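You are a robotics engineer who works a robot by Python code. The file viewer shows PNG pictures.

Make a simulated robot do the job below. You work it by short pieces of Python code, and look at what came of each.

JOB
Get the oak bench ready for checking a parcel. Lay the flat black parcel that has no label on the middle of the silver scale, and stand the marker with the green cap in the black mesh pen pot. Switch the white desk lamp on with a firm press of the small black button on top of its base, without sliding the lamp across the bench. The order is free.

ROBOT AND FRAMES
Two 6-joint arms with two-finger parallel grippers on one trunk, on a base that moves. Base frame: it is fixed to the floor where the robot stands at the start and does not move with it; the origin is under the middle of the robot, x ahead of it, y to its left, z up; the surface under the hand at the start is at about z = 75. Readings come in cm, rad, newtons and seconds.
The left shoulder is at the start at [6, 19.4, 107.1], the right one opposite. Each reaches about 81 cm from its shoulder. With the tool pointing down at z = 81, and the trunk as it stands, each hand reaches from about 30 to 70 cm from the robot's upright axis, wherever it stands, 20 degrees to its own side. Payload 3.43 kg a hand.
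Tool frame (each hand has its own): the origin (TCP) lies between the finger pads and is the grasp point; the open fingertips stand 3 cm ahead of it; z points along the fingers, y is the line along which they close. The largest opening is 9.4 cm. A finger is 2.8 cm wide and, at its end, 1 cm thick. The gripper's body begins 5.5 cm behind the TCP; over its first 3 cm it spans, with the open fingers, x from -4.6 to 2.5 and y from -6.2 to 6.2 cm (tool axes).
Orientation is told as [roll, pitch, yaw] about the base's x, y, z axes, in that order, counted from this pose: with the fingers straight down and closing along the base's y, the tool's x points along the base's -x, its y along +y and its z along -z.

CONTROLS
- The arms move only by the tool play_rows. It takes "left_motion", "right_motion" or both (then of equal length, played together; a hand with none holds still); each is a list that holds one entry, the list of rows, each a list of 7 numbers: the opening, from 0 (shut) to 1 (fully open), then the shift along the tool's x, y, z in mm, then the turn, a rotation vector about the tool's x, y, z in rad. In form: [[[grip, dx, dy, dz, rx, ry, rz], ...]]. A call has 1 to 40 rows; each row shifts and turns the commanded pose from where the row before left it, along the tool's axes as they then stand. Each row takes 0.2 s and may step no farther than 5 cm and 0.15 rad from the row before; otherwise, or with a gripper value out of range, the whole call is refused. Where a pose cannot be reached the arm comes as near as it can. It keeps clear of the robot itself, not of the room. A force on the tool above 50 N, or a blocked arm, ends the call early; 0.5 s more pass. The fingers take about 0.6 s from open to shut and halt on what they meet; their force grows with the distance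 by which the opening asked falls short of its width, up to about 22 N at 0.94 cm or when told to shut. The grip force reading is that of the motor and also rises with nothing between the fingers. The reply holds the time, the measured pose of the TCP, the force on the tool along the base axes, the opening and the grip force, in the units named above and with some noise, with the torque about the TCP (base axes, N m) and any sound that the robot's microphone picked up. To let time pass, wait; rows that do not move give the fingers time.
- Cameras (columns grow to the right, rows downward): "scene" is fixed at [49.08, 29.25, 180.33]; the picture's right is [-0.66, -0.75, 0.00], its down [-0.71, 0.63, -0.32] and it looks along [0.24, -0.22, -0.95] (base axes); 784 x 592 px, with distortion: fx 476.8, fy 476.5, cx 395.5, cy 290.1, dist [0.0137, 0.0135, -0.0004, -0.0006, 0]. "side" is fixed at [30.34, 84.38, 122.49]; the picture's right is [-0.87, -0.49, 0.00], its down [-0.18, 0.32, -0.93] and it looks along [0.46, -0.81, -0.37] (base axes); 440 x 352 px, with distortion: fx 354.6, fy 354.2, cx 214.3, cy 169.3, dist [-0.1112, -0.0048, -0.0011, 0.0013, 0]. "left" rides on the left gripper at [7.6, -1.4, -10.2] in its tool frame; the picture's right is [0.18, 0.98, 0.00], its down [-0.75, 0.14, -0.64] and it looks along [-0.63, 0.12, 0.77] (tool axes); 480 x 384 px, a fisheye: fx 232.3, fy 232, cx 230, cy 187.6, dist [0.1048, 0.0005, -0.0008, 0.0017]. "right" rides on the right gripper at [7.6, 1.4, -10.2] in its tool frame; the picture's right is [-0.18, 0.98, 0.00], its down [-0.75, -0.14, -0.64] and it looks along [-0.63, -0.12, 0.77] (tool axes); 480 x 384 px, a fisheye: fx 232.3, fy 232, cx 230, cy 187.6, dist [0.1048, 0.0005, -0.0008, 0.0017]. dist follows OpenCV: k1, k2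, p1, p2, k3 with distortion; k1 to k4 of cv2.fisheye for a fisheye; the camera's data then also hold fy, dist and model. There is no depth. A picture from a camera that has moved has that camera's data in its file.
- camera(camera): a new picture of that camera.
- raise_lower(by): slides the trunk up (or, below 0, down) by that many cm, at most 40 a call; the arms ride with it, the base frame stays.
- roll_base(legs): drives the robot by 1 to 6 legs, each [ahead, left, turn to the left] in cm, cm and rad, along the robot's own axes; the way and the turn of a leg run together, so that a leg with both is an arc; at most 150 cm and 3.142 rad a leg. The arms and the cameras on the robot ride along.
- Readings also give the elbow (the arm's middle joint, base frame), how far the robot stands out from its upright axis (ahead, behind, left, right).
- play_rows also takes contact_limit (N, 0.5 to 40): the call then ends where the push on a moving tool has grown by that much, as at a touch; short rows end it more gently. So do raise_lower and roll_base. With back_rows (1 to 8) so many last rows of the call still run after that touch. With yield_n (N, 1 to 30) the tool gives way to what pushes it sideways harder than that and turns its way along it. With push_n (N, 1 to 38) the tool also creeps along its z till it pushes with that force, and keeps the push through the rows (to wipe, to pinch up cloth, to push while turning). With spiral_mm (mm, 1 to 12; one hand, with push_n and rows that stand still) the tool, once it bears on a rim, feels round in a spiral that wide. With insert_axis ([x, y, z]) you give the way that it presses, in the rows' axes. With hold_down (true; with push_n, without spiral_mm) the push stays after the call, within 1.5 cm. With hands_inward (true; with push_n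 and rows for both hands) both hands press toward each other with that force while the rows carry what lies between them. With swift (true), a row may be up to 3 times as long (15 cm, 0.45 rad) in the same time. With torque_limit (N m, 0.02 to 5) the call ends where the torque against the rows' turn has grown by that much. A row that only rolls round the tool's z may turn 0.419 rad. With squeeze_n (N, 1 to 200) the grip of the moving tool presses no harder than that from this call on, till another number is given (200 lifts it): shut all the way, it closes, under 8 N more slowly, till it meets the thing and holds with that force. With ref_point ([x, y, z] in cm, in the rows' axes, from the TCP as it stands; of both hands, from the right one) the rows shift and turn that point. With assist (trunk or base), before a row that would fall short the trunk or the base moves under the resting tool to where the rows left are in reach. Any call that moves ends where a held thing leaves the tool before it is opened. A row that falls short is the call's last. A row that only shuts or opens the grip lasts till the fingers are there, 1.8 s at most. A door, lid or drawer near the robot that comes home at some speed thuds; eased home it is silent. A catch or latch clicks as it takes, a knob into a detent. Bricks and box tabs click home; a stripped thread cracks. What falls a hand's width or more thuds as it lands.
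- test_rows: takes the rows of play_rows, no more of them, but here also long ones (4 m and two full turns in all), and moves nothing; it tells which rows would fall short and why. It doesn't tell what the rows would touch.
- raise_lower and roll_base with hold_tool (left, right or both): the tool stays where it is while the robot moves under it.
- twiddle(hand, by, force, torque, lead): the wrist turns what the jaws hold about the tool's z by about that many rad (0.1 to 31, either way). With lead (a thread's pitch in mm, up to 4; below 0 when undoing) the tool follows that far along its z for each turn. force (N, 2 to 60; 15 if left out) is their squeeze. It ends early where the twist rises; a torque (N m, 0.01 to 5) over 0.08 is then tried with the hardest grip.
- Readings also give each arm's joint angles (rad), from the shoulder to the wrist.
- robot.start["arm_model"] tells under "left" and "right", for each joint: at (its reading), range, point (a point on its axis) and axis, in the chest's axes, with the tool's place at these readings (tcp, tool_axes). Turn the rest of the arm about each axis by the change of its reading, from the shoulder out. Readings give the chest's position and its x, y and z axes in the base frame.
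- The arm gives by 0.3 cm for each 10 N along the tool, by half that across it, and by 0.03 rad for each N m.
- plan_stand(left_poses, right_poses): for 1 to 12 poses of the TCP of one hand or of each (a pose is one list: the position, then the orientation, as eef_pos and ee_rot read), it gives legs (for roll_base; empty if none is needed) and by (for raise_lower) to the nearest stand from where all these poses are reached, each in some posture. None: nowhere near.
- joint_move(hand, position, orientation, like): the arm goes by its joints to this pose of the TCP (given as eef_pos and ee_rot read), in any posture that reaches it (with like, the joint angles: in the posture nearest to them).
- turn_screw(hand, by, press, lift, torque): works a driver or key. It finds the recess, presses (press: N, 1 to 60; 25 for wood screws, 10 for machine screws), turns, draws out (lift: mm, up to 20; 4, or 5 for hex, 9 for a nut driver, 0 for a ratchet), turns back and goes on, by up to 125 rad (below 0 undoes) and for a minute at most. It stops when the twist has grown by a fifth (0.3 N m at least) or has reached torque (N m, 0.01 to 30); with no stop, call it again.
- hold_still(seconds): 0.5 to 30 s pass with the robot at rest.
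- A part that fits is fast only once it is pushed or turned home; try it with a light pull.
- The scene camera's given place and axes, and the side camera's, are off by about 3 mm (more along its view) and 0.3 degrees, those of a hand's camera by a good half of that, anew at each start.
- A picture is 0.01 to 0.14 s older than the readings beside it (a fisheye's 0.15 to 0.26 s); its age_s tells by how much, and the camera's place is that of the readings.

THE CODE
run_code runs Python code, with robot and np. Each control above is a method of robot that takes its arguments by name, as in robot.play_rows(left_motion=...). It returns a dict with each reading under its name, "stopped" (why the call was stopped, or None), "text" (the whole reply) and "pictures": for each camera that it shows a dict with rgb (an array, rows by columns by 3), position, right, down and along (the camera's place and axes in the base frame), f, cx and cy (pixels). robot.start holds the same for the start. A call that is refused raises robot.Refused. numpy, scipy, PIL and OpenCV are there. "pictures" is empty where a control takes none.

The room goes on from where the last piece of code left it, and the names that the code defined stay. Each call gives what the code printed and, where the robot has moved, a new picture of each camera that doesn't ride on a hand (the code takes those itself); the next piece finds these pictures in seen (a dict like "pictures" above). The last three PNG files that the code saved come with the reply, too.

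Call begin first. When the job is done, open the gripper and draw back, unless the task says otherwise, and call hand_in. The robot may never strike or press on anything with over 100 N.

Request:
begin()

```text
The code runs in /workdir/runs/start0.
time: 0.0
left_eef_pos: [37.39, 18.87, 110.19]
left_ee_rot: [-0.001, -0.001, -0.002]
left_ft_force: [0.6, 0.8, -0.5]
left_ft_torque: [-0.01, -0.01, 0.02]
left_grip_width: 9.39
left_gripper_force: 0.1
left_joint angles: [-0.265, 0.075, 0.0, 1.965, -0.36, 1.218, 0.412]
left_elbow: [11.96, 28.74, 137.24]
right_eef_pos: [49.48, -18.14, 113.83]
right_ee_rot: [-0.002, 0.0, -0.001]
right_ft_force: [0.5, -0.7, 0.3]
right_ft_torque: [0.01, 0.03, -0.01]
right_grip_width: 9.41
right_gripper_force: 0.0
right_joint angles: [-0.239, 0.433, 0.0, 1.344, -0.342, 1.459, 0.293]
right_elbow: [22.06, -25.05, 133.93]
trunk travel left (down, up): [-50.0, 9.0]
robot x, y, heading: [0.05, 0.15, 0.004]
stands out: [54.1, 31.6, 35.6, 35.5]
chest position: [-0.03, -0.05, 107.03]
chest axes: [[1.0, 0.0, 0.0003], [0.0, 1.0, 0.0], [-0.0003, 0.0, 1.0]]
at 0 s; pictures: scene, side
```

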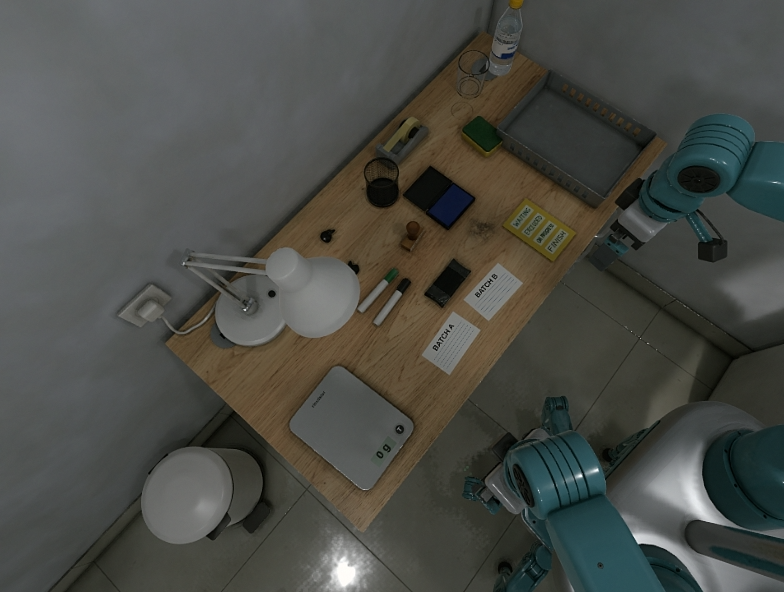

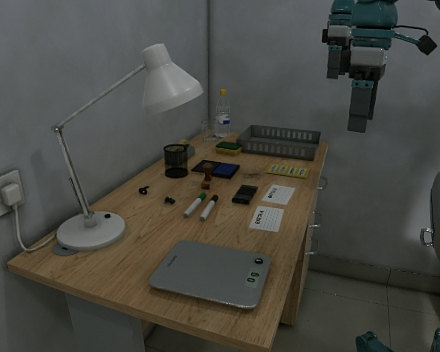

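```python
import cv2, json
from PIL import Image
print(robot.start.keys())
for k,v in robot.start['pictures'].items():
    print(k,{a:b for a,b in v.items() if a!='rgb'})
print(robot.start['arm_model'])
def save(name,rgb,box=None,s=1,gain=1.0):
    im=rgb
    if box: im=rgb[box[1]:box[3],box[0]:box[2]]
    im=np.clip(im.astype(float)*gain,0,255).astype(np.uint8)
    im=cv2.resize(im,None,fx=s,fy=s,interpolation=cv2.INTER_CUBIC)
    Image.fromarray(im).save(name)
P=robot.start['pictures']
save('a.png',P['scene']['rgb'],(300,130,600,400),4,1.6)
save('b.png',P['scene']['rgb'],(150,220,450,520),4,1.4)
save('c.png',P['side']['rgb'],(0,30,340,352),3.5,1.5)
```

```text
dict_keys(['stopped', 'text', 'time', 'left_eef_pos', 'left_ee_rot', 'left_ft_force', 'left_ft_torque', 'left_grip_width', 'left_gripper_force', 'left_joint angles', 'left_elbow', 'right_eef_pos', 'right_ee_rot', 'right_ft_force', 'right_ft_torque', 'right_grip_width', 'right_gripper_force', 'right_joint angles', 'right_elbow', 'trunk travel left (down, up)', 'robot x, y, heading', 'stands out', 'chest position', 'chest axes', 'pictures', 'arm_model'])
scene {'position': array([ 49.08,  29.25, 180.33]), 'right': array([-0.6632, -0.7485,  0.    ]), 'down': array([-0.7079,  0.6272, -0.3247]), 'along': array([ 0.243 , -0.2154, -0.9458]), 'f': 476.8, 'cx': 395.5, 'cy': 290.1, 'fy': 476.5, 'dist': array([ 0.0137,  0.0135, -0.0004, -0.0006,  0.    ]), 'model': 'radial', 'age_s': 0.035}
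right {'position': array([ 41.82, -16.7 , 123.93]), 'right': array([1.847e-01, 9.828e-01, 6.000e-04]), 'down': array([ 0.7535, -0.142 ,  0.6419]), 'along': array([ 0.6309, -0.1182, -0.7668]), 'f': 232.3, 'cx': 230.0, 'cy': 187.6, 'fy': 232.0, 'dist': array([ 0.1048,  0.0005, -0.0008,  0.0017]), 'model': 'fisheye', 'age_s': 0.199}
left {'position': array([ 29.64,  17.49, 120.28]), 'right': array([-1.838e-01,  9.830e-01,  1.000e-04]), 'down': array([0.7537, 0.1409, 0.642 ]), 'along': array([ 0.631 ,  0.1181, -0.7667]), 'f': 232.3, 'cx': 230.0, 'cy': 187.6, 'fy': 232.0, 'dist': array([ 0.1048,  0.0005, -0.0008,  0.0017]), 'model': 'fisheye', 'age_s': 0.182}
side {'position': array([ 30.34,  84.38, 122.49]), 'right': array([-0.8711, -0.4911,  0.    ]), 'down': array([-0.1818,  0.3225, -0.929 ]), 'along': array([ 0.4563, -0.8092, -0.3702]), 'f': 354.6, 'cx': 214.3, 'cy': 169.3, 'fy': 354.2, 'dist': array([-0.1112, -0.0048, -0.0011,  0.0013,  0.    ]), 'model': 'radial', 'age_s': 0.04}
{'left': {'at': [-0.26581, 0.07487, 0.0, 1.96594, -0.36024, 1.21824, 0.41137], 'range': [[-2.25147, 2.25147], [-1.46608, 2.05949], [0.0, 0.0], [0.03491, 2.56563], [-2.86234, 2.86234], [-2.00713, 2.00713], [-3.00197, 3.00197]], 'point': [[6.03, 14.08, -14.68], [6.03, 19.44, 0.0], [6.72, 22.53, 9.02], [11.71, 28.79, 30.13], [20.98, 26.09, 30.09], [37.44, 18.91, 23.48], [37.44, 18.91, 16.48]], 'axis': [[0.0003, 0.3429, 0.9394], [0.2626, 0.9064, -0.3309], [0.0, 0.0, 0.0], [0.2626, 0.9064, -0.3309], [-0.8602, 0.3753, 0.3454], [0.3998, 0.9166, -0.0002], [0.0001, 0.0001, 1.0]], 'slides': [False, False, False, False, False, False, False], 'tcp': [37.44, 18.91, 2.98], 'tool_axes': [[-1.0, 0.0, 0.0001], [0.0, 1.0, -0.0001], [-0.0001, -0.0001, -1.0]]}, 'right': {'at': [-0.23928, 0.43267, 0.0, 1.34355, -0.34139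, 1.45857, 0.29374], 'range': [[-2.25147, 2.25147], [-1.46608, 2.05949], [0.0, 0.0], [0.03491, 2.56563], [-2.86234, 2.86234], [-2.00713, 2.00713], [-3.00197, 3.00197]], 'point': [[6.03, -14.08, -14.68], [6.03, -19.44, 0.0], [9.93, -21.52, 8.47], [22.1, -25.18, 27.13], [31.36, -23.6, 29.39], [49.56, -18.09, 27.24], [49.56, -18.09, 20.24]], 'axis': [[-0.0003, 0.3429, -0.9394], [-0.2368, 0.9126, 0.3332], [0.0, 0.0, 0.0], [-0.2368, 0.9126, 0.3332], [0.9511, 0.2878, -0.1124], [-0.2896, 0.9571, 0.0005], [-0.0005, 0.0004, -1.0]], 'slides': [False, False, False, False, False, False, False], 'tcp': [49.55, -18.08, 6.74], 'tool_axes': [[-1.0, -0.0001, 0.0005], [-0.0001, 1.0, 0.0004], [-0.0005, 0.0004, -1.0]]}}
at 0 s; pictures: a.png, b.png, c.png
```

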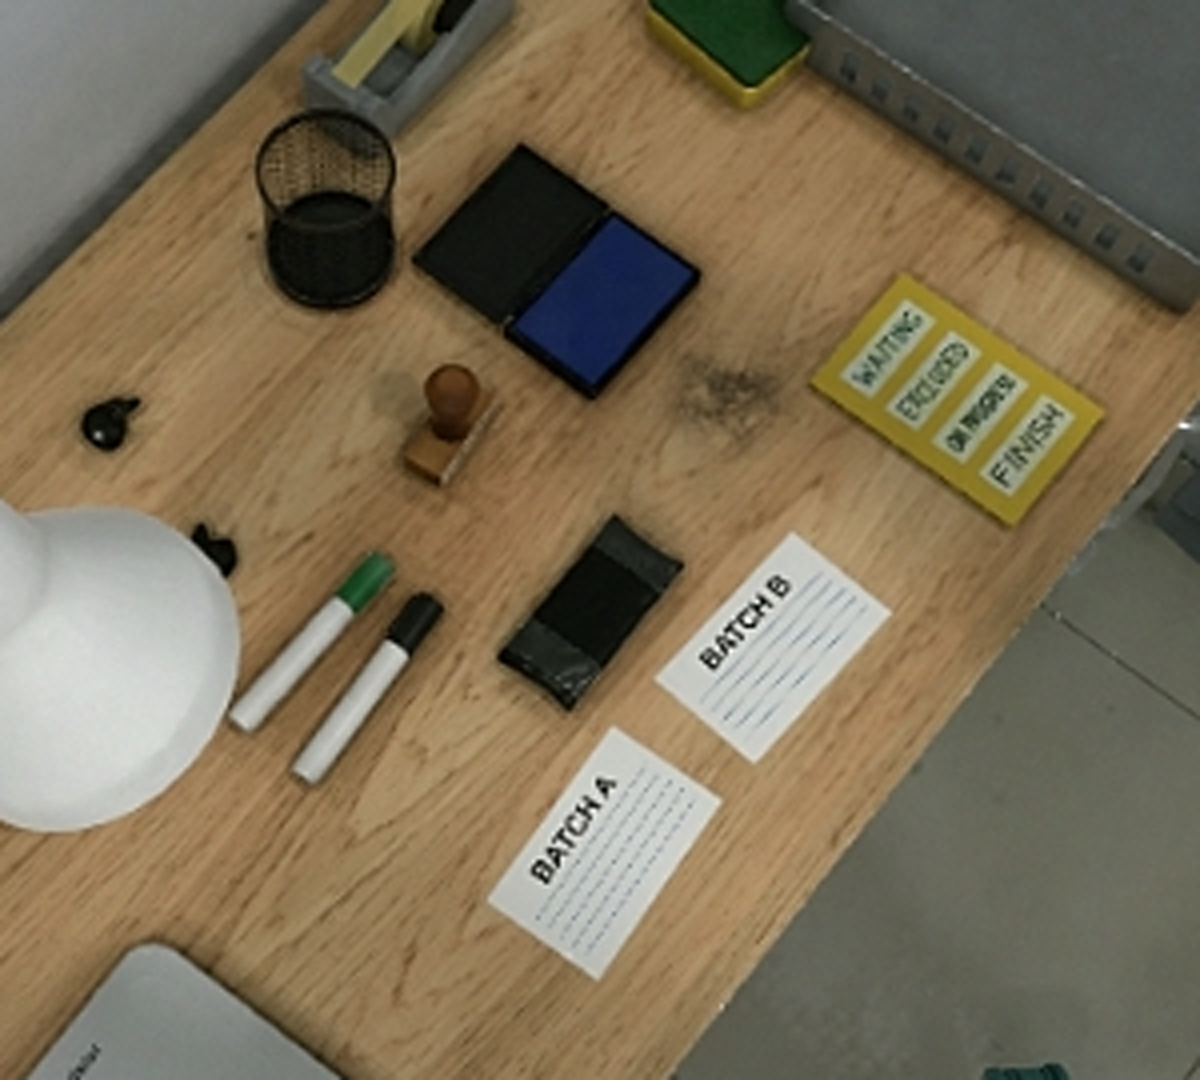

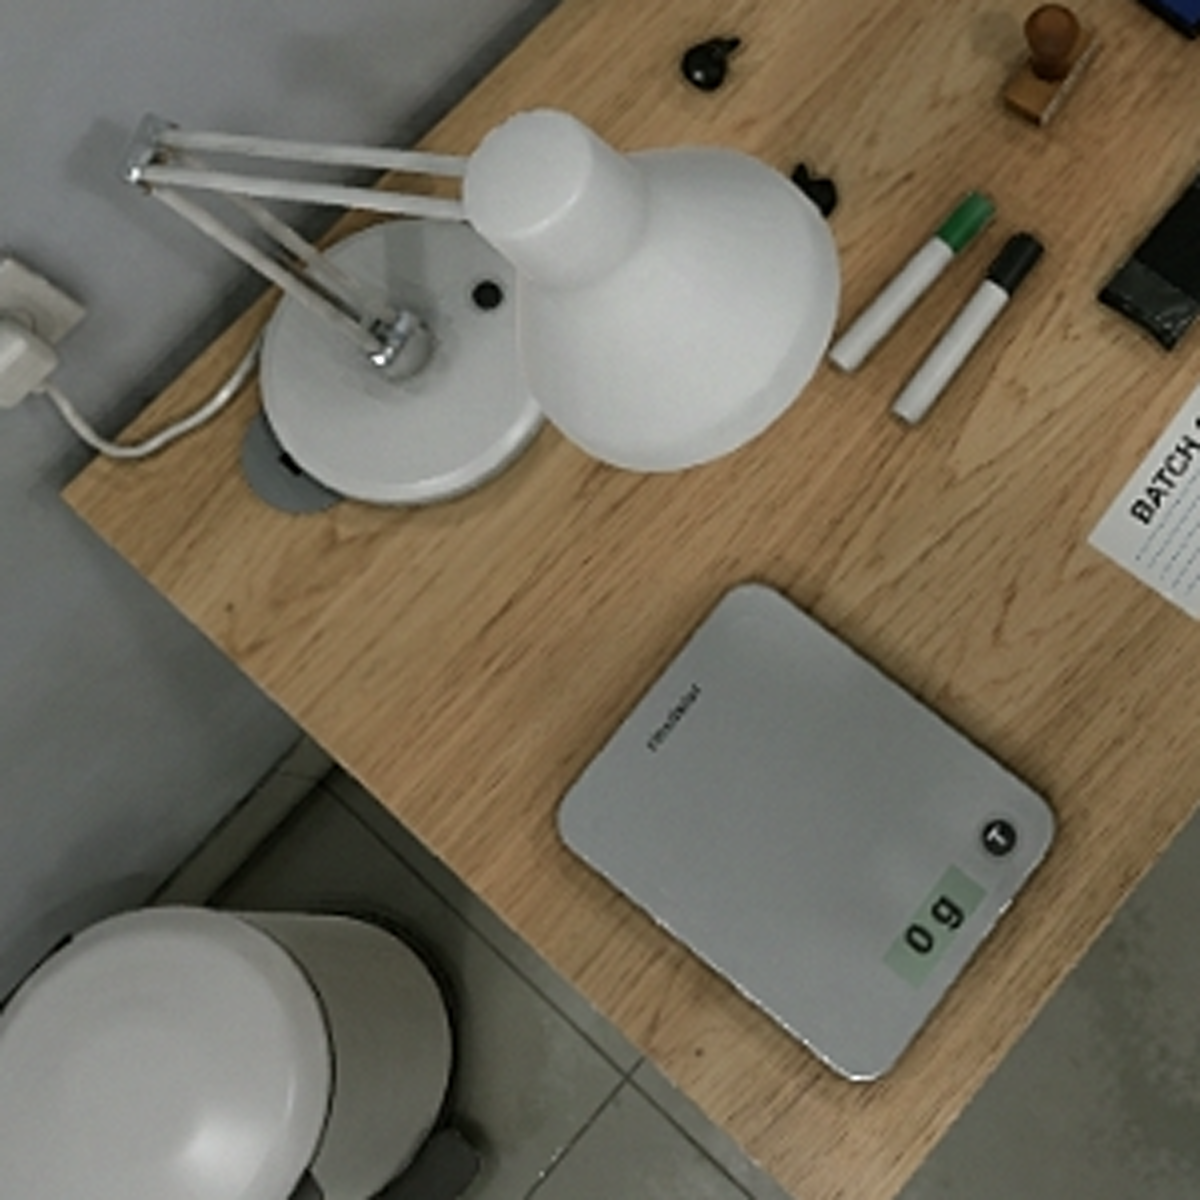

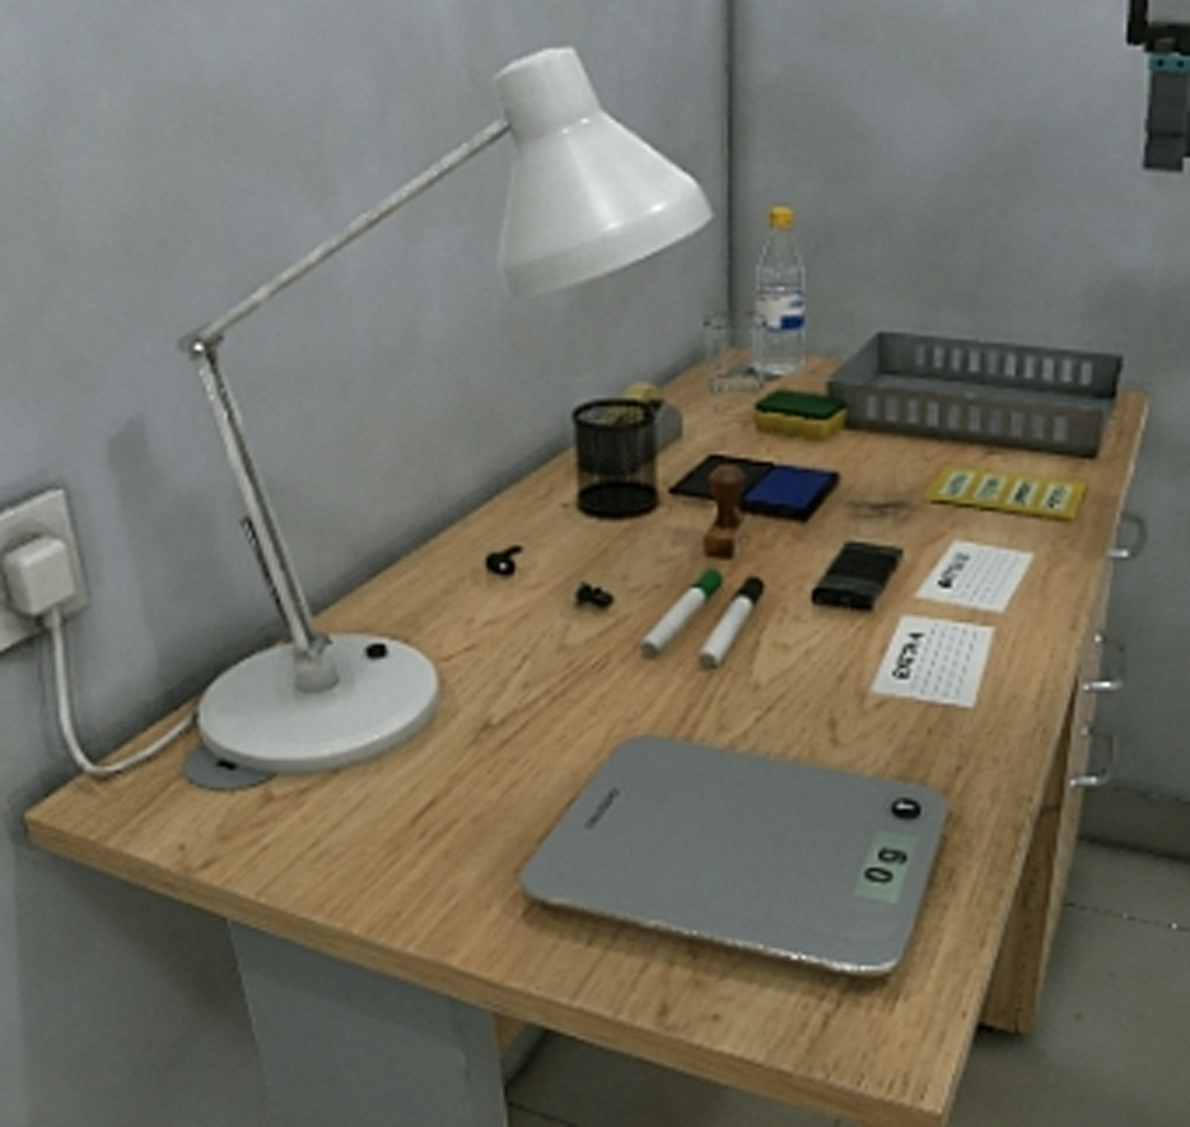

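```python
from scipy.spatial.transform import Rotation as Rot
def Kof(c): return np.array([[c['f'],0,c['cx']],[0,c.get('fy',c['f']),c['cy']],[0,0,1.]])
def Rc(c): return np.array([c['right'],c['down'],c['along']],float)
def ray(c,uv):
    p=np.array(uv,float).reshape(1,1,2)
    if c['model']=='fisheye': n=cv2.fisheye.undistortPoints(p,Kof(c),np.array(c['dist'],float))
    else: n=cv2.undistortPoints(p,Kof(c),np.array(c['dist'],float))
    d=Rc(c).T@np.array([n[0,0,0],n[0,0,1],1.])
    return np.array(c['position'],float),d/np.linalg.norm(d)
def proj(c,X):
    X=np.array(X,float).reshape(-1,3)
    q=((X-c['position'])@Rc(c).T).reshape(-1,1,3)
    if c['model']=='fisheye': u,_=cv2.fisheye.projectPoints(q,np.zeros(3),np.zeros(3),Kof(c),np.array(c['dist'],float))
    else: u,_=cv2.projectPoints(q,np.zeros(3),np.zeros(3),Kof(c),np.array(c['dist'],float))
    return u.reshape(-1,2)
def onz(c,uv,z):
    o,d=ray(c,uv); return o+d*(z-o[2])/d[2]
def tri(*obs):
    A=np.zeros((3,3));b=np.zeros(3);rs=[]
    for c,uv in obs:
        o,d=ray(c,uv);M=np.eye(3)-np.outer(d,d);A+=M;b+=M@o;rs.append((o,M))
    X=np.linalg.solve(A,b)
    return X,[round(float(np.linalg.norm(M@(X-o))),2) for o,M in rs]
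np.set_printoptions(precision=2,suppress=True)
S0,D0=P['scene'],P['side']
def A(u,v): return ((u+.5)/4-.5+300,(v+.5)/4-.5+130)
def B(u,v): return ((u+.5)/4-.5+150,(v+.5)/4-.5+220)
def C(u,v): return ((u+.5)/3.5-.5,(v+.5)/3.5-.5+30)
pts={'button':(B(487,294),C(376,650)),
'tare':(B(998,836),C(906,808)),
'A1':(A(488,902),C(871,692)),'A2':(A(598,979),C(975,707)),'A3':(A(722,801),C(994,626)),'A4':(A(613,727),C(903,616)),
'B3':(A(891,612),C(1034,551)),
'tablecorner':(B(63,492),C(27,815)),
'green end':(A(383,562),C(714,575)),'gtail':(A(241,720),C(650,648)),
'ktail':(A(305,775),C(708,660)),
'potrim':(A(326,164),C(614,412)),'potbase':(A(331,250),C(618,497)),
'lamp elbow':(B(145,150),C(203,345)),'lamptop':(B(528,172),C(535,62)),
'lamp hinge':(B(393,337),C(312,647)),
'stamp':(A(452,388),C(728,482)),
'parc1':(A(499,657),C(812,597)),'parc2':(A(570,708),C(872,604)),'parc3':(A(684,565),C(903,547)),'parc4':(A(615,515),C(846,543)),
}
for k,(a,b) in pts.items(): print(k,*tri((S0,a),(D0,b)))
for k,uv in {'t1':(166,343),'t2':(363,531),'t3':(667,144),'t4':(483,32)}.items(): print(k,onz(S0,uv,75))
for uv in [(750,580),(555,820),(865,1085),(1060,830)]: print(onz(S0,B(*uv),77))
save('a.png',P['left']['rgb'],None,2,1.3)
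save('b.png',P['right']['rgb'],None,2,1.3)
```

```text
button [94.15 27.66 77.19] [0.41, 0.41]
tare [52.52 25.45 76.74] [0.23, 0.23]
A1 [61.12 11.19 74.91] [0.34, 0.34]
A2 [53.82  9.49 74.9 ] [0.2, 0.2]
A3 [56.52 -2.64 75.17] [0.3, 0.3]
A4 [63.82 -1.09 74.93] [0.32, 0.32]
B3 [ 58.03 -17.99  75.38] [0.3, 0.3]
tablecorner [101.57  52.55  74.62] [0.47, 0.47]
green end [79.81  2.46 76.39] [0.33, 0.33]
gtail [78.15 14.81 75.69] [0.35, 0.35]
ktail [73.27 14.2  75.7 ] [0.36, 0.36]
potrim [98.12 -9.31 84.69] [0.36, 0.36]
potbase [97.78 -9.01 75.91] [0.43, 0.43]
lamp elbow [ 98.64  35.27 102.03] [0.22, 0.22]
lamptop [ 78.41  24.56 119.2 ] [0.21, 0.21]
lamp hinge [94.43 33.14 79.94] [0.5, 0.5]
stamp [83.74 -6.46 81.14] [0.23, 0.23]
parc1 [71.09  1.21 75.9 ] [0.31, 0.31]
parc2 [66.07  0.29 76.1 ] [0.29, 0.29]
parc3 [ 67.94 -10.56  76.52] [0.29, 0.29]
parc4 [73.12 -9.87 76.03] [0.41, 0.41]
t1 [100.83  52.05  75.  ]
t2 [42.57 43.6  75.  ]
t3 [ 59.44 -73.89  75.  ]
t4 [117.79 -64.97  75.  ]
[71.21 26.58 77.  ]
[68.22 42.11 77.  ]
[47.79 38.27 77.  ]
[50.37 22.76 77.  ]
at 0 s; pictures: a.png, b.png
```

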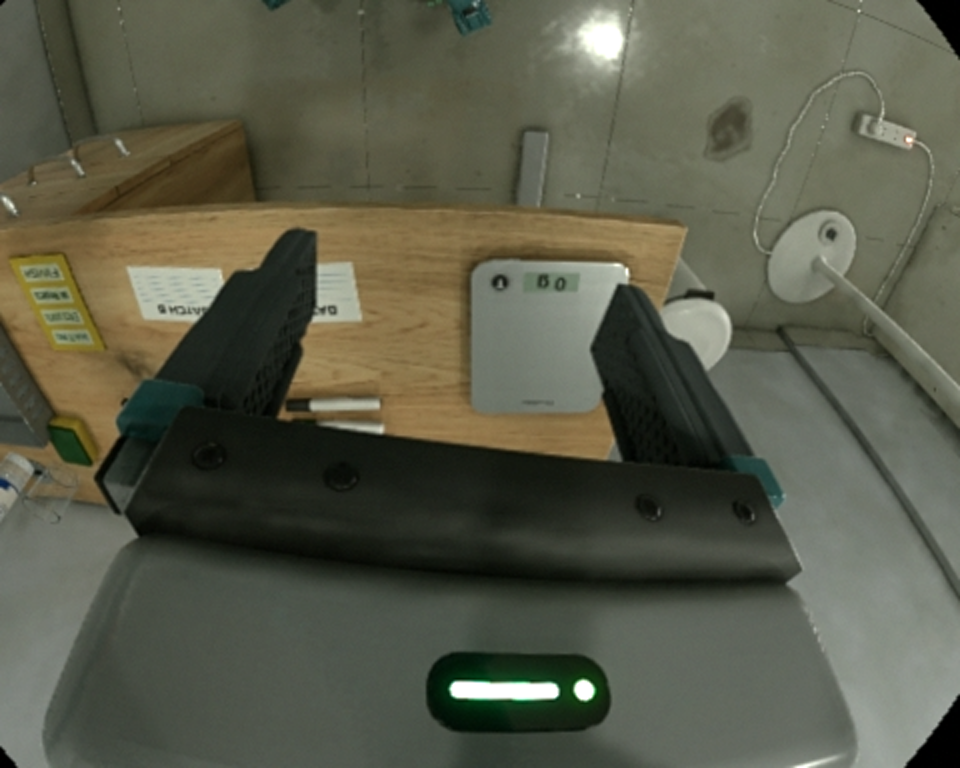

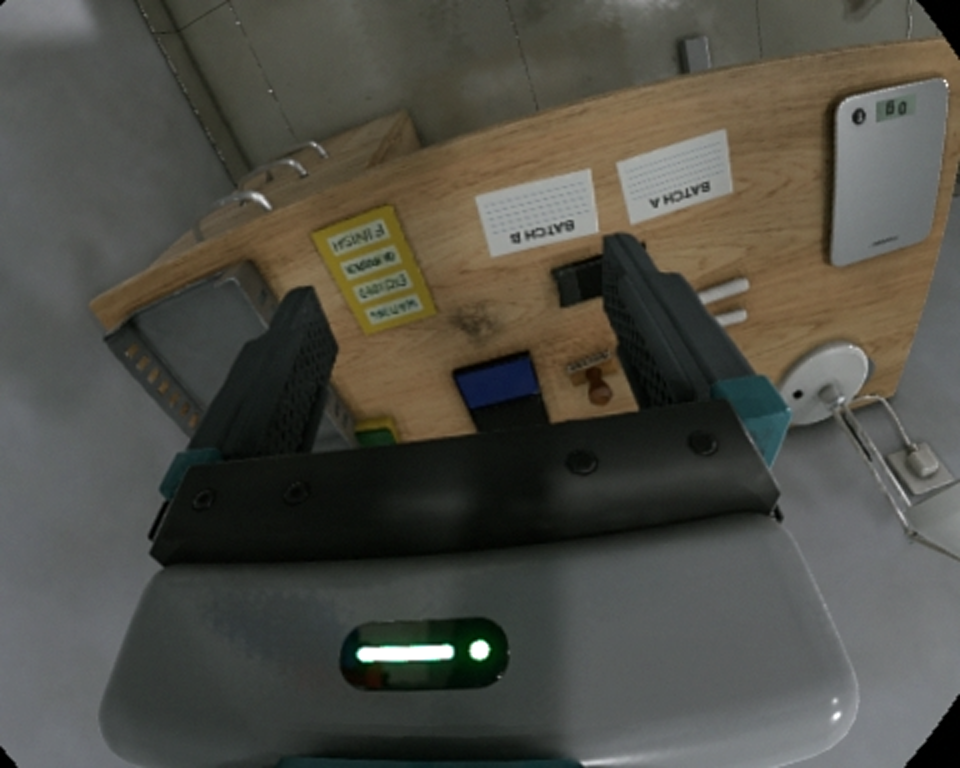

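```python
L0,R0=P['left'],P['right']
def H(u,v): return ((u+.5)/2-.5,(v+.5)/2-.5)
print('base legs',onz(S0,(556,400),8),onz(S0,(467,490),8))
print('base legs L',onz(L0,H(470,30),8),onz(L0,H(272,8),8))
print('table foot',tri((L0,H(536,130)),(R0,H(694,38))))
print('pedestal corner',tri((L0,H(240,120)),(R0,H(407,111))))
print('handles',tri((L0,H(118,140)),(R0,H(316,143))))
print('fan', onz(L0,H(812,257),3))
print('button',tri((S0,B(487,294)),(D0,C(376,650)),(R0,H(798,394))))
# shade rim fit
from scipy.optimize import least_squares
sc=[B(*p) for p in [(838,280),(820,215),(770,165),(700,147),(825,345),(770,425),(700,465),(640,470),(570,440),(530,390)]]
sd=[C(*p) for p in [(712,213),(680,237),(620,268),(560,288),(515,296)]]
def circ(p,n=200):
    c=p[:3];ax=np.array([p[3],p[4],-1.]);ax/=np.linalg.norm(ax);u=np.cross(ax,[0,1,0]);u/=np.linalg.norm(u);v=np.cross(ax,u)
    t=np.linspace(0,2*np.pi,n);return c+p[5]*(np.outer(np.cos(t),u)+np.outer(np.sin(t),v))
def res(p):
    X=circ(p,600);a=proj(S0,X);b=proj(D0,X)
    return [np.min(np.linalg.norm(a-q,axis=1)) for q in sc]+[np.min(np.linalg.norm(b-q,axis=1)) for q in sd]
r=least_squares(res,[74,22,104,-.3,-.15,7.5]);print(r.x,np.array(r.fun)); shade=r.x
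X=circ(shade);print(X.min(0),X.max(0))
AM=robot.start['arm_model']
def fk(hand,q,chest,caxes=np.eye(3)):
    m=AM[hand];Rm=np.eye(3);t=np.zeros(3);pts=[]
    for i in range(7):
        p=np.array(m['point'][i]);ax=np.array(m['axis'][i])
        pts.append(Rm@p+t)
        if np.linalg.norm(ax)<.5: continue
        Ri=Rot.from_rotvec(ax/np.linalg.norm(ax)*(q[i]-m['at'][i])).as_matrix()
        t=Rm@(p-Ri@p)+t;Rm=Rm@Ri
    tcp=Rm@np.array(m['tcp'])+t;T=Rm@np.array(m['tool_axes']).T
    Cx=np.array(caxes).T
    return np.array(pts)@Cx.T+chest,Cx@tcp+chest,Cx@T
R00=np.diag([-1.,1,-1])
def rpy2R(e): return Rot.from_euler('xyz',e).as_matrix()@R00
def R2rpy(R): return Rot.from_matrix(R@R00.T).as_euler('xyz')
st=robot.start
print(fk('left',st['left_joint angles'],np.array(st['chest position']),st['chest axes']))
```

```text
base legs [ 24.96 -25.21   8.  ] [24.79 18.9   8.  ]
base legs L [28.08 19.25  8.  ] [ 28.75 -23.57   8.  ]
table foot (array([48.13, 39.99, -0.25]), [0.5, 0.5])
pedestal corner (array([ 55.99, -32.81,   2.77]), [0.58, 0.58])
handles (array([ 54.49, -47.41,  32.24]), [0.27, 0.27])
fan [ 59.1  133.55   3.  ]
button (array([94.27, 27.53, 76.88]), [0.34, 0.52, 0.21])
[ 75.02  22.59 108.07  -0.28  -0.18   6.88] [0.18 0.69 0.44 0.91 0.2  0.7  0.7  0.13 0.87 0.25 0.91 1.44 0.19 0.1
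 0.41]
[ 68.38  15.82 105.9 ] [ 81.66  29.36 110.23]
(array([[  6.  ,  14.03,  92.35],
       [  6.  ,  19.39, 107.03],
       [  6.69,  22.48, 116.05],
       [ 11.68,  28.74, 137.16],
       [ 20.95,  26.05, 137.13],
       [ 37.42,  18.89, 130.53],
       [ 37.43,  18.88, 123.53]]), array([ 37.44,  18.88, 110.03]), array([[-1., -0.,  0.],
       [-0.,  1., -0.],
       [-0., -0., -1.]]))
at 0 s; pictures: none, as the robot has not moved
```

```python
LAST=dict(robot.start)
def upd(r):
    for k,v in r.items():
        if k not in('pictures',): LAST[k]=v
    return r
def pose(h): return np.array(LAST[h+'_eef_pos'],float),rpy2R(LAST[h+'_ee_rot'])
def show(h=None):
    for x in ([h] if h else ['left','right']):
        print(x,'pos',LAST[x+'_eef_pos'],'rot',LAST[x+'_ee_rot'],'F',LAST[x+'_ft_force'],'w',LAST[x+'_grip_width'],'gf',LAST[x+'_gripper_force'],'q',LAST[x+'_joint angles'],'elb',LAST[x+'_elbow'])
    print(' stopped:',LAST['stopped'],'| base',LAST['robot x, y, heading'],'chest',LAST['chest position'],'t',LAST['time'])
GR={'left':1.0,'right':1.0}
def mkrows(p0,R0_,wps,g,step=2.5,astep=0.1):
    rows=[];p=p0.copy();R=R0_.copy()
    for p1,R1 in wps:
        p1=np.array(p1,float); R1=R if R1 is None else R1
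        rv=Rot.from_matrix(R.T@R1).as_rotvec()
        n=int(max(1,np.ceil(np.linalg.norm(p1-p)/step),np.ceil(np.linalg.norm(rv)/astep)))
        dp=(p1-p)/n
        for i in range(n):
            rows.append([float(g)]+[float(x) for x in R.T@dp*10]+[float(x) for x in rv/n])
            R=R@Rot.from_rotvec(rv/n).as_matrix();p=p+dp
    return rows
def go(h,wps,g=None,step=2.5,astep=0.1,test=False,**kw):
    if g is not None and not test: GR[h]=g
    rows=mkrows(*pose(h),wps,GR[h],step,astep)
    if test:
        r=robot.test_rows(**{h+'_motion':[rows]});print(len(rows),r['text']);return r
    for i in range(0,len(rows),40):
        r=upd(robot.play_rows(**{h+'_motion':[rows[i:i+40]]},**kw))
        if r['stopped']: print(r['text']);break
    return r
def grip(h,g,n=2,**kw):
    GR[h]=g
    return upd(robot.play_rows(**{h+'_motion':[[[g,0,0,0,0,0,0]]*n]},**kw))
def cam(n):
    r=robot.camera(camera=n);return r['pictures'][n]
def ik(hand,p,R,chest,heading,q0):
    ca=Rot.from_euler('z',heading).as_matrix().T
    idx=[0,1,3,4,5,6];rg=np.array(AM[hand]['range'])[idx]
    def full(x):
        q=np.zeros(7);q[idx]=x;return q
    def f(x):
        _,t,T=fk(hand,full(x),chest,ca)
        return np.r_[t-p,20*Rot.from_matrix(T.T@R).as_rotvec()]
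    r=least_squares(f,np.clip(np.array(q0)[idx],rg[:,0]+1e-3,rg[:,1]-1e-3),bounds=(rg[:,0],rg[:,1]))
    q=full(r.x);return q,np.linalg.norm(r.fun),fk(hand,q,chest,ca)[0]
TH=0.143;NN=np.array([np.cos(TH),np.sin(TH),0]);TT=np.array([-np.sin(TH),np.cos(TH),0]);UP=np.array([0,0,1.])
r=upd(robot.roll_base(legs=[[16,-1,TH]]))
print(r['text'])
```

```text
time: 3.4
left_eef_pos: [50.58, 24.13, 110.11]
left_ee_rot: [-0.002, 0.001, 0.143]
left_ft_force: [-0.7, -0.2, -1.0]
left_ft_torque: [-0.01, 0.06, -0.03]
left_grip_width: 9.39
left_gripper_force: 0.2
left_joint angles: [-0.265, 0.077, 0.0, 1.965, -0.361, 1.216, 0.41]
left_elbow: [23.66, 30.13, 137.32]
right_eef_pos: [67.93, -10.79, 113.62]
right_ee_rot: [0.003, 0.003, 0.144]
right_ft_force: [-0.3, 0.0, -0.2]
right_ft_torque: [-0.01, 0.05, -0.02]
right_grip_width: 9.41
right_gripper_force: 0.1
right_joint angles: [-0.239, 0.433, 0.0, 1.344, -0.342, 1.457, 0.295]
right_elbow: [41.6, -21.68, 134.11]
trunk travel left (down, up): [-50.0, 9.0]
robot x, y, heading: [16.09, 0.14, 0.141]
stands out: [54.3, 30.3, 35.4, 35.6]
chest position: [16.35, 0.14, 107.13]
chest axes: [[0.9897, 0.1432, -0.0017], [-0.1432, 0.9897, 0.001], [0.0018, -0.0008, 1.0]]
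at 3 s; pictures: scene, side
```

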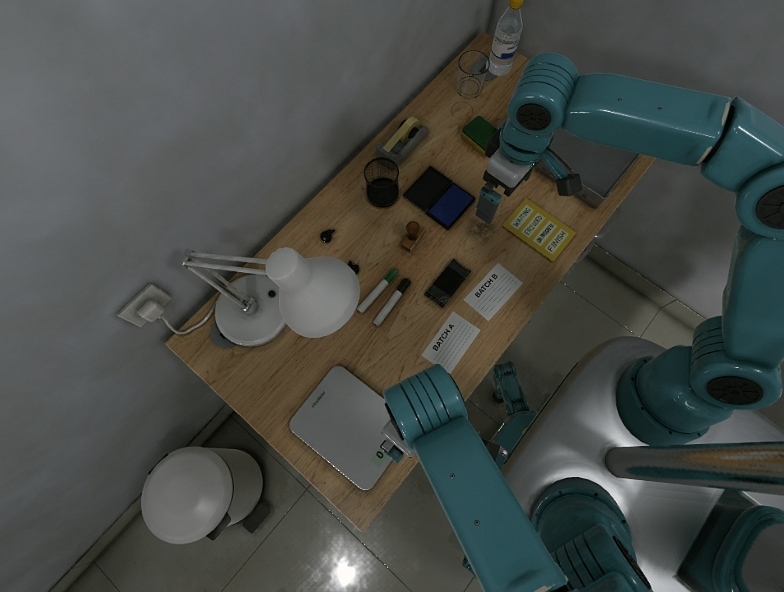

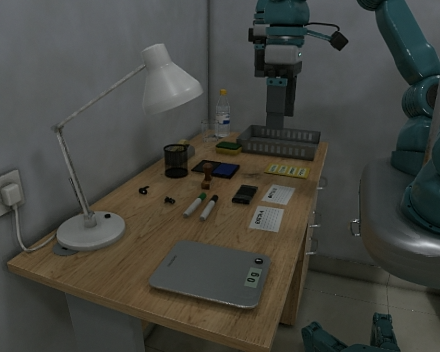

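```python
print('trunk front',onz(seen['scene'],(548,408),88),onz(seen['scene'],(548,408),80),tri((seen['scene'],(548,408)),(seen['side'],(361,205))))
Rd=rpy2R([0,0,TH])
go('right',[([68,-8,98],Rd)]);show('right')
c1=cam('right');save('a.png',c1['rgb'],None,2.5,1.3)
c2=cam('left');save('b.png',c2['rgb'],None,2.5,1.3)
```

```text
trunk front [36.16  2.3  88.  ] [35.04 -0.04 80.  ] (array([35.87,  0.94, 83.05]), [0.41, 0.41])
right pos [67.95, -7.86, 98.26] rot [0.001, 0.002, 0.144] F [-0.6, -0.3, 0.8] w 9.41 gf 0.0 q [-0.175, 0.592, 0.0, 1.658, -0.414, 0.997, 0.421] elb [45.89, -20.3, 131.18]
 stopped: None | base [16.12, 0.14, 0.141] chest [16.16, 0.14, 107.12] t 5.4
at 5 s; pictures: scene, side, a.png, b.png
```

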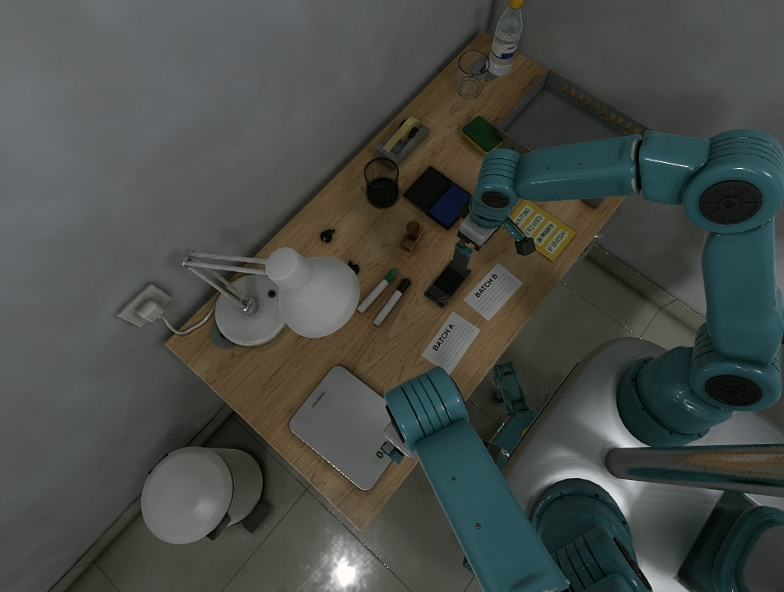

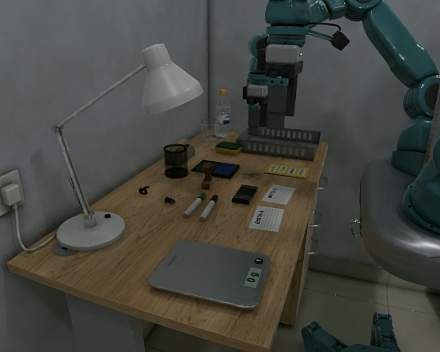

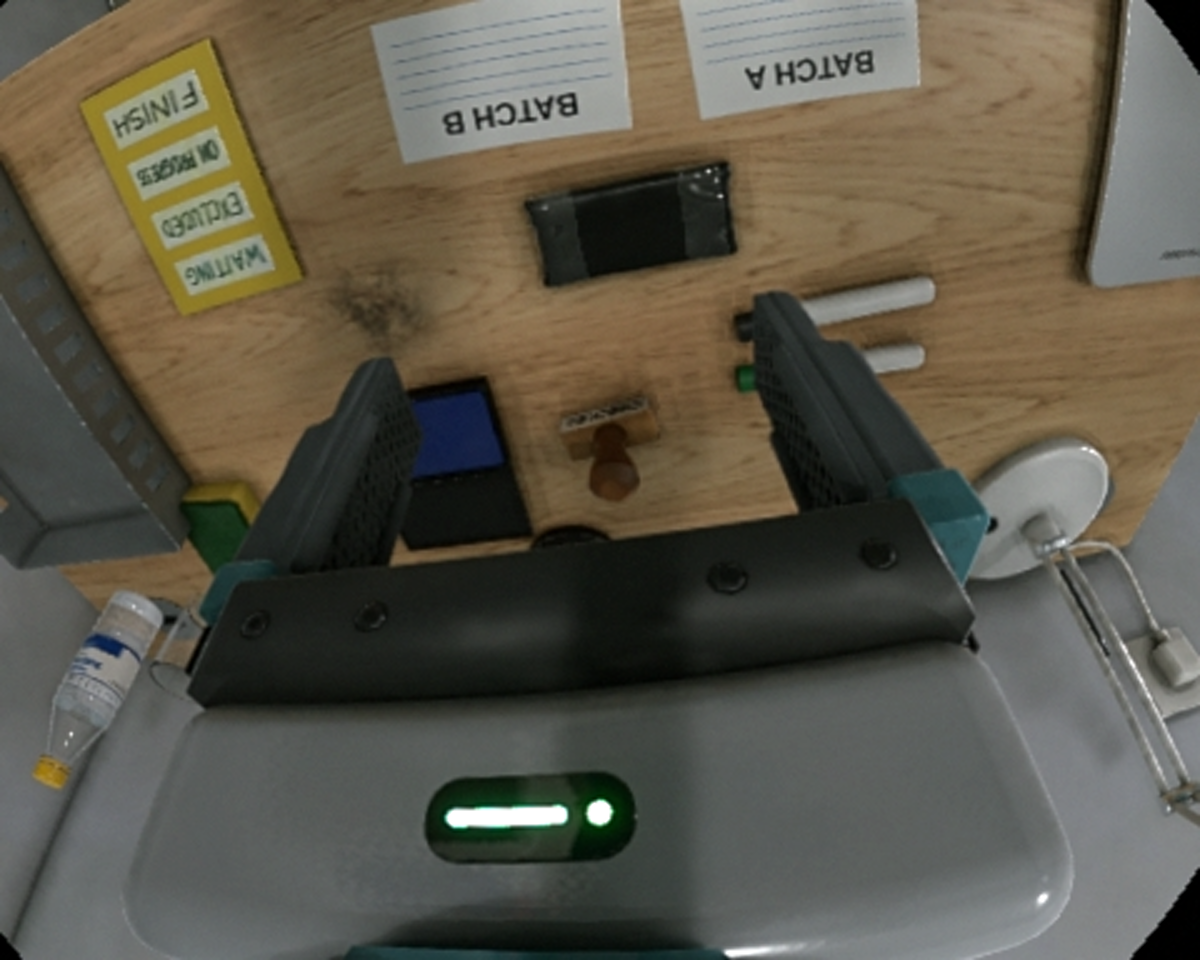

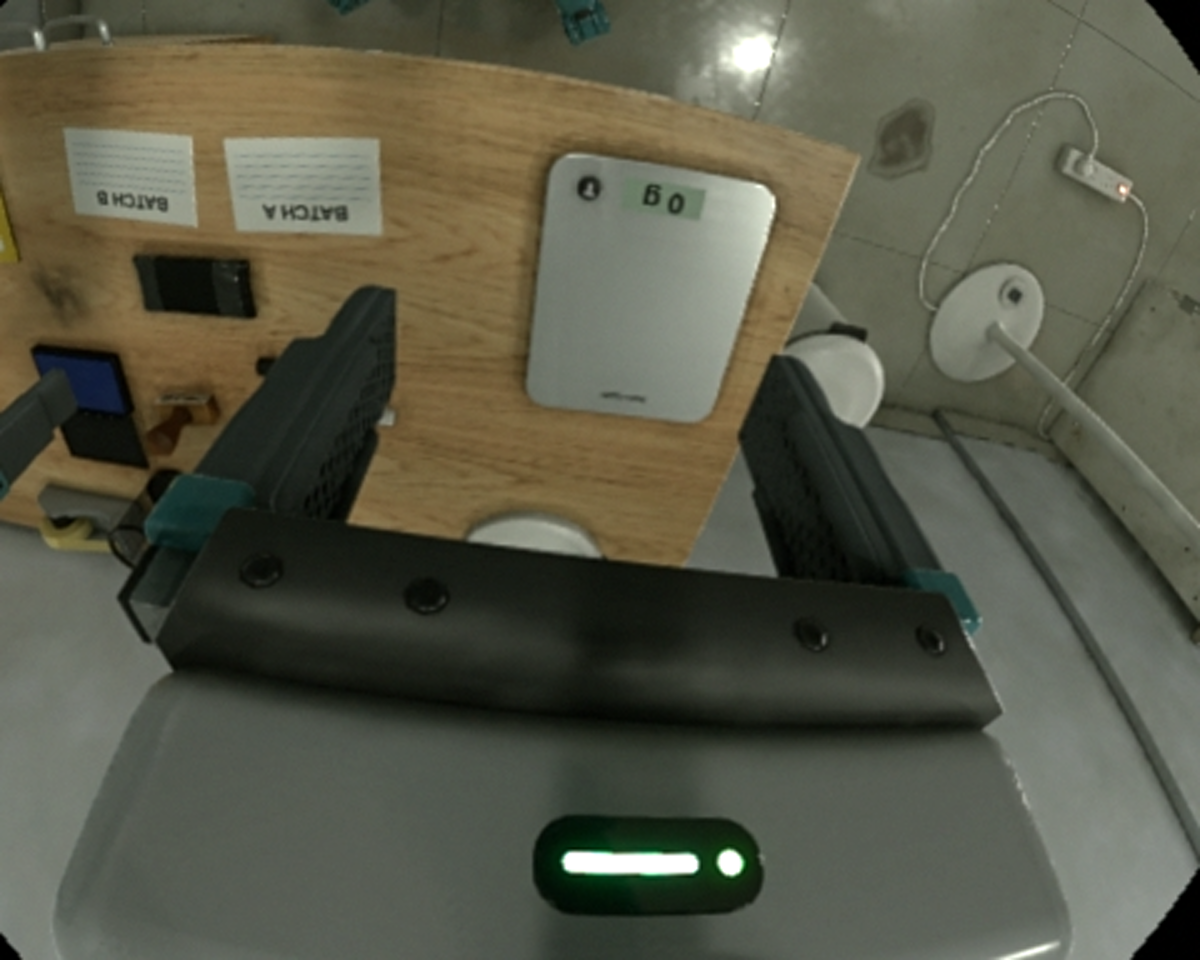

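```python
def H2(u,v,s=2.5): return ((u+.5)/s-.5,(v+.5)/s-.5)
print('cam proj',proj(seen['side'],c2['position']),proj(seen['scene'],c1['position']))
pc=[((735,252),(256,317),(499,657)),((729,162),(249,260),(570,708)),((526,201),(133,256),(684,565)),((546,287),(145,310),(615,515))]
for a,b,c in pc:
    print(tri((c1,H2(*a)),(c2,H2(*b)),(S0,A(*c))),onz(c1,H2(*a),75.8),onz(c2,H2(*b),75.8),onz(S0,A(*c),75.8))
print('cards',tri((c1,H2(919,86)),(c2,H2(383,235))),tri((c1,H2(701,120)),(c2,H2(236,231))),tri((c1,H2(632,128)),(c2,H2(198,226))),tri((c1,H2(404,163)),(c2,H2(75,212))))
print('cards z75',onz(c1,H2(919,86),75),onz(c2,H2(383,235),75),onz(S0,A(488,902),75),onz(D0,C(871,692),75))
print('tare',tri((c2,H2(589,187)),(S0,B(998,836)),(R0,H(859,116)),(L0,H(500,282))))
def ortho(c,x0,x1,y0,y1,z,ppc=20,gain=1.3,grid=True):
    xs=np.arange(x1,x0,-1/ppc);ys=np.arange(y1,y0,-1/ppc)
    X,Y=np.meshgrid(xs,ys,indexing='ij')
    uv=proj(c,np.c_[X.ravel(),Y.ravel(),np.full(X.size,z)]).reshape(*X.shape,2).astype(np.float32)
    im=cv2.remap(c['rgb'],uv[...,0],uv[...,1],cv2.INTER_CUBIC)
    im=np.clip(im*gain,0,255).astype(np.uint8).copy()
    if grid:
        for x in range(int(np.ceil(x0)),int(x1)+1):
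            if x%5==0:
                r_=int(round((x1-x)*ppc));cv2.line(im,(0,r_),(im.shape[1],r_),(0,255,255),1);cv2.putText(im,str(x),(2,r_-2),0,.45,(255,255,0),1)
        for y in range(int(np.ceil(y0)),int(y1)+1):
            if y%5==0:
                c_=int(round((y1-y)*ppc));cv2.line(im,(c_,0),(c_,im.shape[0]),(0,255,255),1);cv2.putText(im,str(y),(c_+2,12),0,.45,(255,255,0),1)
    return im
Image.fromarray(np.hstack([ortho(c,45,75,20,46,76.7) for c in (c2,S0)])).save('a.png')
Image.fromarray(np.hstack([ortho(c,62,88,-14,18,75.9) for c in (c1,S0)])).save('b.png')
ch=np.array(LAST['chest position'])
for yaw in (np.pi/2,-np.pi/2):
  for p in ([69.5,-4.7,78.3],[59.4,32.4,80.2],[59.4,32.4,88]):
    q,e,pts=ik('left',np.array(p),rpy2R([0,0,TH+yaw]),ch,TH,np.array(LAST['left_joint angles'])+[0,0,0,0,0,0,yaw]);print(yaw,p,q,round(e,2),pts[3],pts[5])
```

```text
cam proj [[333.12  47.33]] [[518.62 244.82]]
(array([70.98,  1.19, 75.62]), [0.3, 0.22, 0.22]) [71.22  1.25 75.8 ] [70.64  1.44 75.8 ] [70.82  1.06 75.8 ]
(array([65.86,  0.33, 75.54]), [0.31, 0.32, 0.29]) [66.05  0.48 75.8 ] [65.39  0.63 75.8 ] [65.86  0.11 75.8 ]
(array([ 67.75, -10.74,  75.92]), [0.24, 0.21, 0.15]) [ 67.95 -10.58  75.8 ] [ 67.58 -10.79  75.8 ] [ 67.8  -10.94  75.8 ]
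(array([72.81, -9.89, 76.04]), [0.22, 0.15, 0.15]) [73.13 -9.83 75.8 ] [72.8  -9.96 75.8 ] [ 72.79 -10.11  75.8 ]
cards (array([61.12, 11.46, 74.45]), [0.24, 0.24]) (array([63.76, -1.07, 74.82]), [0.22, 0.22]) (array([64.2 , -4.77, 74.62]), [0.23, 0.23]) (array([ 65.22, -17.38,  74.96]), [0.25, 0.25])
cards z75 [61.31 11.28 75.  ] [60.67 11.5  75.  ] [60.79 11.08 75.  ] [61.39 11.43 75.  ]
tare (array([52.26, 25.67, 76.4 ]), [0.26, 0.32, 0.3, 0.32])
1.5707963267948966 [69.5, -4.7, 78.3] [-0.53  1.46  0.    0.95 -0.37  0.95  2.35] 0.0 [ 48.9    9.05 112.59] [69.5 -4.7 98.8]
1.5707963267948966 [59.4, 32.4, 80.2] [ 0.19  0.82  0.    1.83 -0.71  0.54  2.  ] 0.0 [ 42.68  34.95 123.46] [ 59.4  32.4 100.7]
1.5707963267948966 [59.4, 32.4, 88] [ 0.13  0.64  0.    1.85 -0.56  0.69  1.88] 0.0 [ 39.15  33.95 128.28] [ 59.4  32.4 108.5]
-1.5707963267948966 [69.5, -4.7, 78.3] [-0.53  1.46  0.    0.95 -0.37  0.95 -0.79] 0.0 [ 48.9    9.06 112.59] [69.5 -4.7 98.8]
-1.5707963267948966 [59.4, 32.4, 80.2] [ 0.19  0.82  0.    1.83 -0.71  0.54 -1.14] 0.0 [ 42.68  34.95 123.46] [ 59.4  32.4 100.7]
-1.5707963267948966 [59.4, 32.4, 88] [ 0.13  0.63  0.    1.85 -0.56  0.69 -1.26] 0.0 [ 39.15  33.95 128.28] [ 59.4  32.4 108.5]
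at 5 s; pictures: a.png, b.png
```

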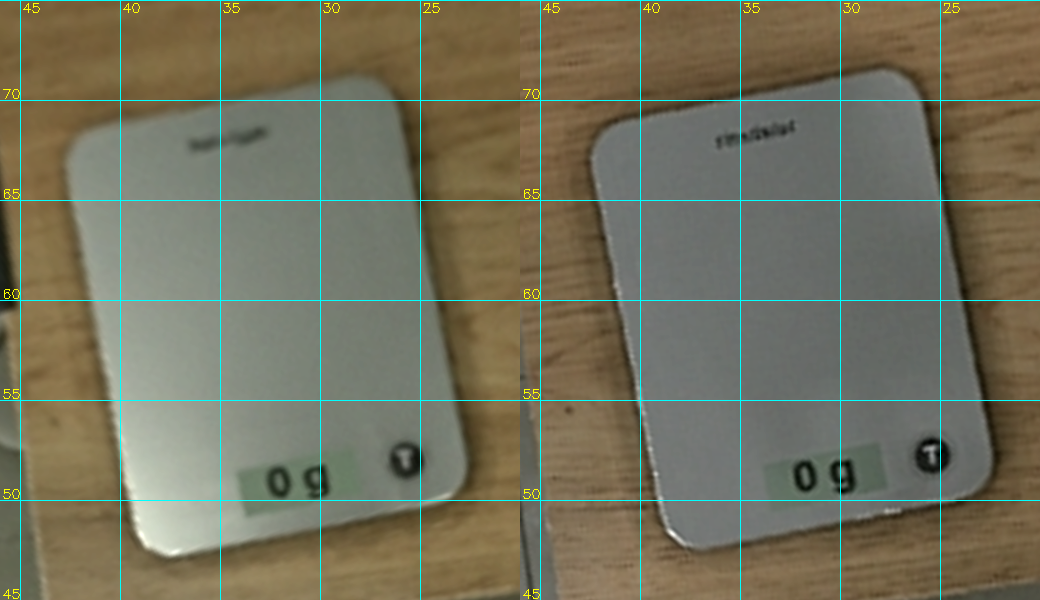

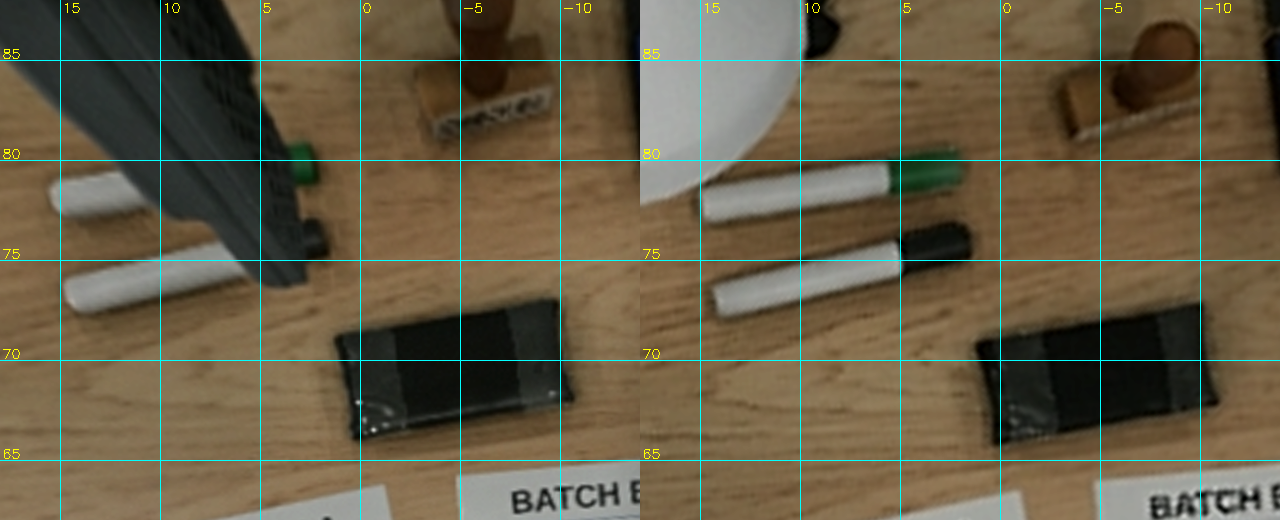

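```python
go('right',[([62,-36,104],Rd)]);show('right')
Rp=rpy2R([0,0,0.17-np.pi/2])
go('left',[([58,10,100],rpy2R([0,0,-0.6])),([69.35,-4.75,87],Rp)],g=0.85);show('left')
c3=cam('left');save('a.png',c3['rgb'],None,2.5,1.4)
Image.fromarray(ortho(c3,60,88,-14,18,75.9,ppc=30)).save('b.png')
```

```text
right pos [61.62, -35.81, 104.09] rot [-0.001, -0.008, 0.144] F [-0.1, -0.2, 0.3] w 9.41 gf 0.0 q [0.428, 0.192, 0.0, 1.731, -0.358, 1.087, -0.283] elb [35.39, -31.26, 134.67]
 stopped: None | base [16.12, 0.14, 0.141] chest [16.18, 0.15, 107.12] t 8.3
left pos [67.52, -2.24, 89.15] rot [-0.001, -0.002, -1.263] F [0.1, 0.2, -0.4] w 8.01 gf 0.0 q [-0.565, 1.147, 0.0, 1.215, -0.349, 1.004, -0.62] elb [46.13, 12.28, 122.03]
 stopped: None | base [16.12, 0.14, 0.141] chest [16.13, 0.17, 107.12] t 12.3
at 12 s; pictures: scene, side, a.png, b.png
```

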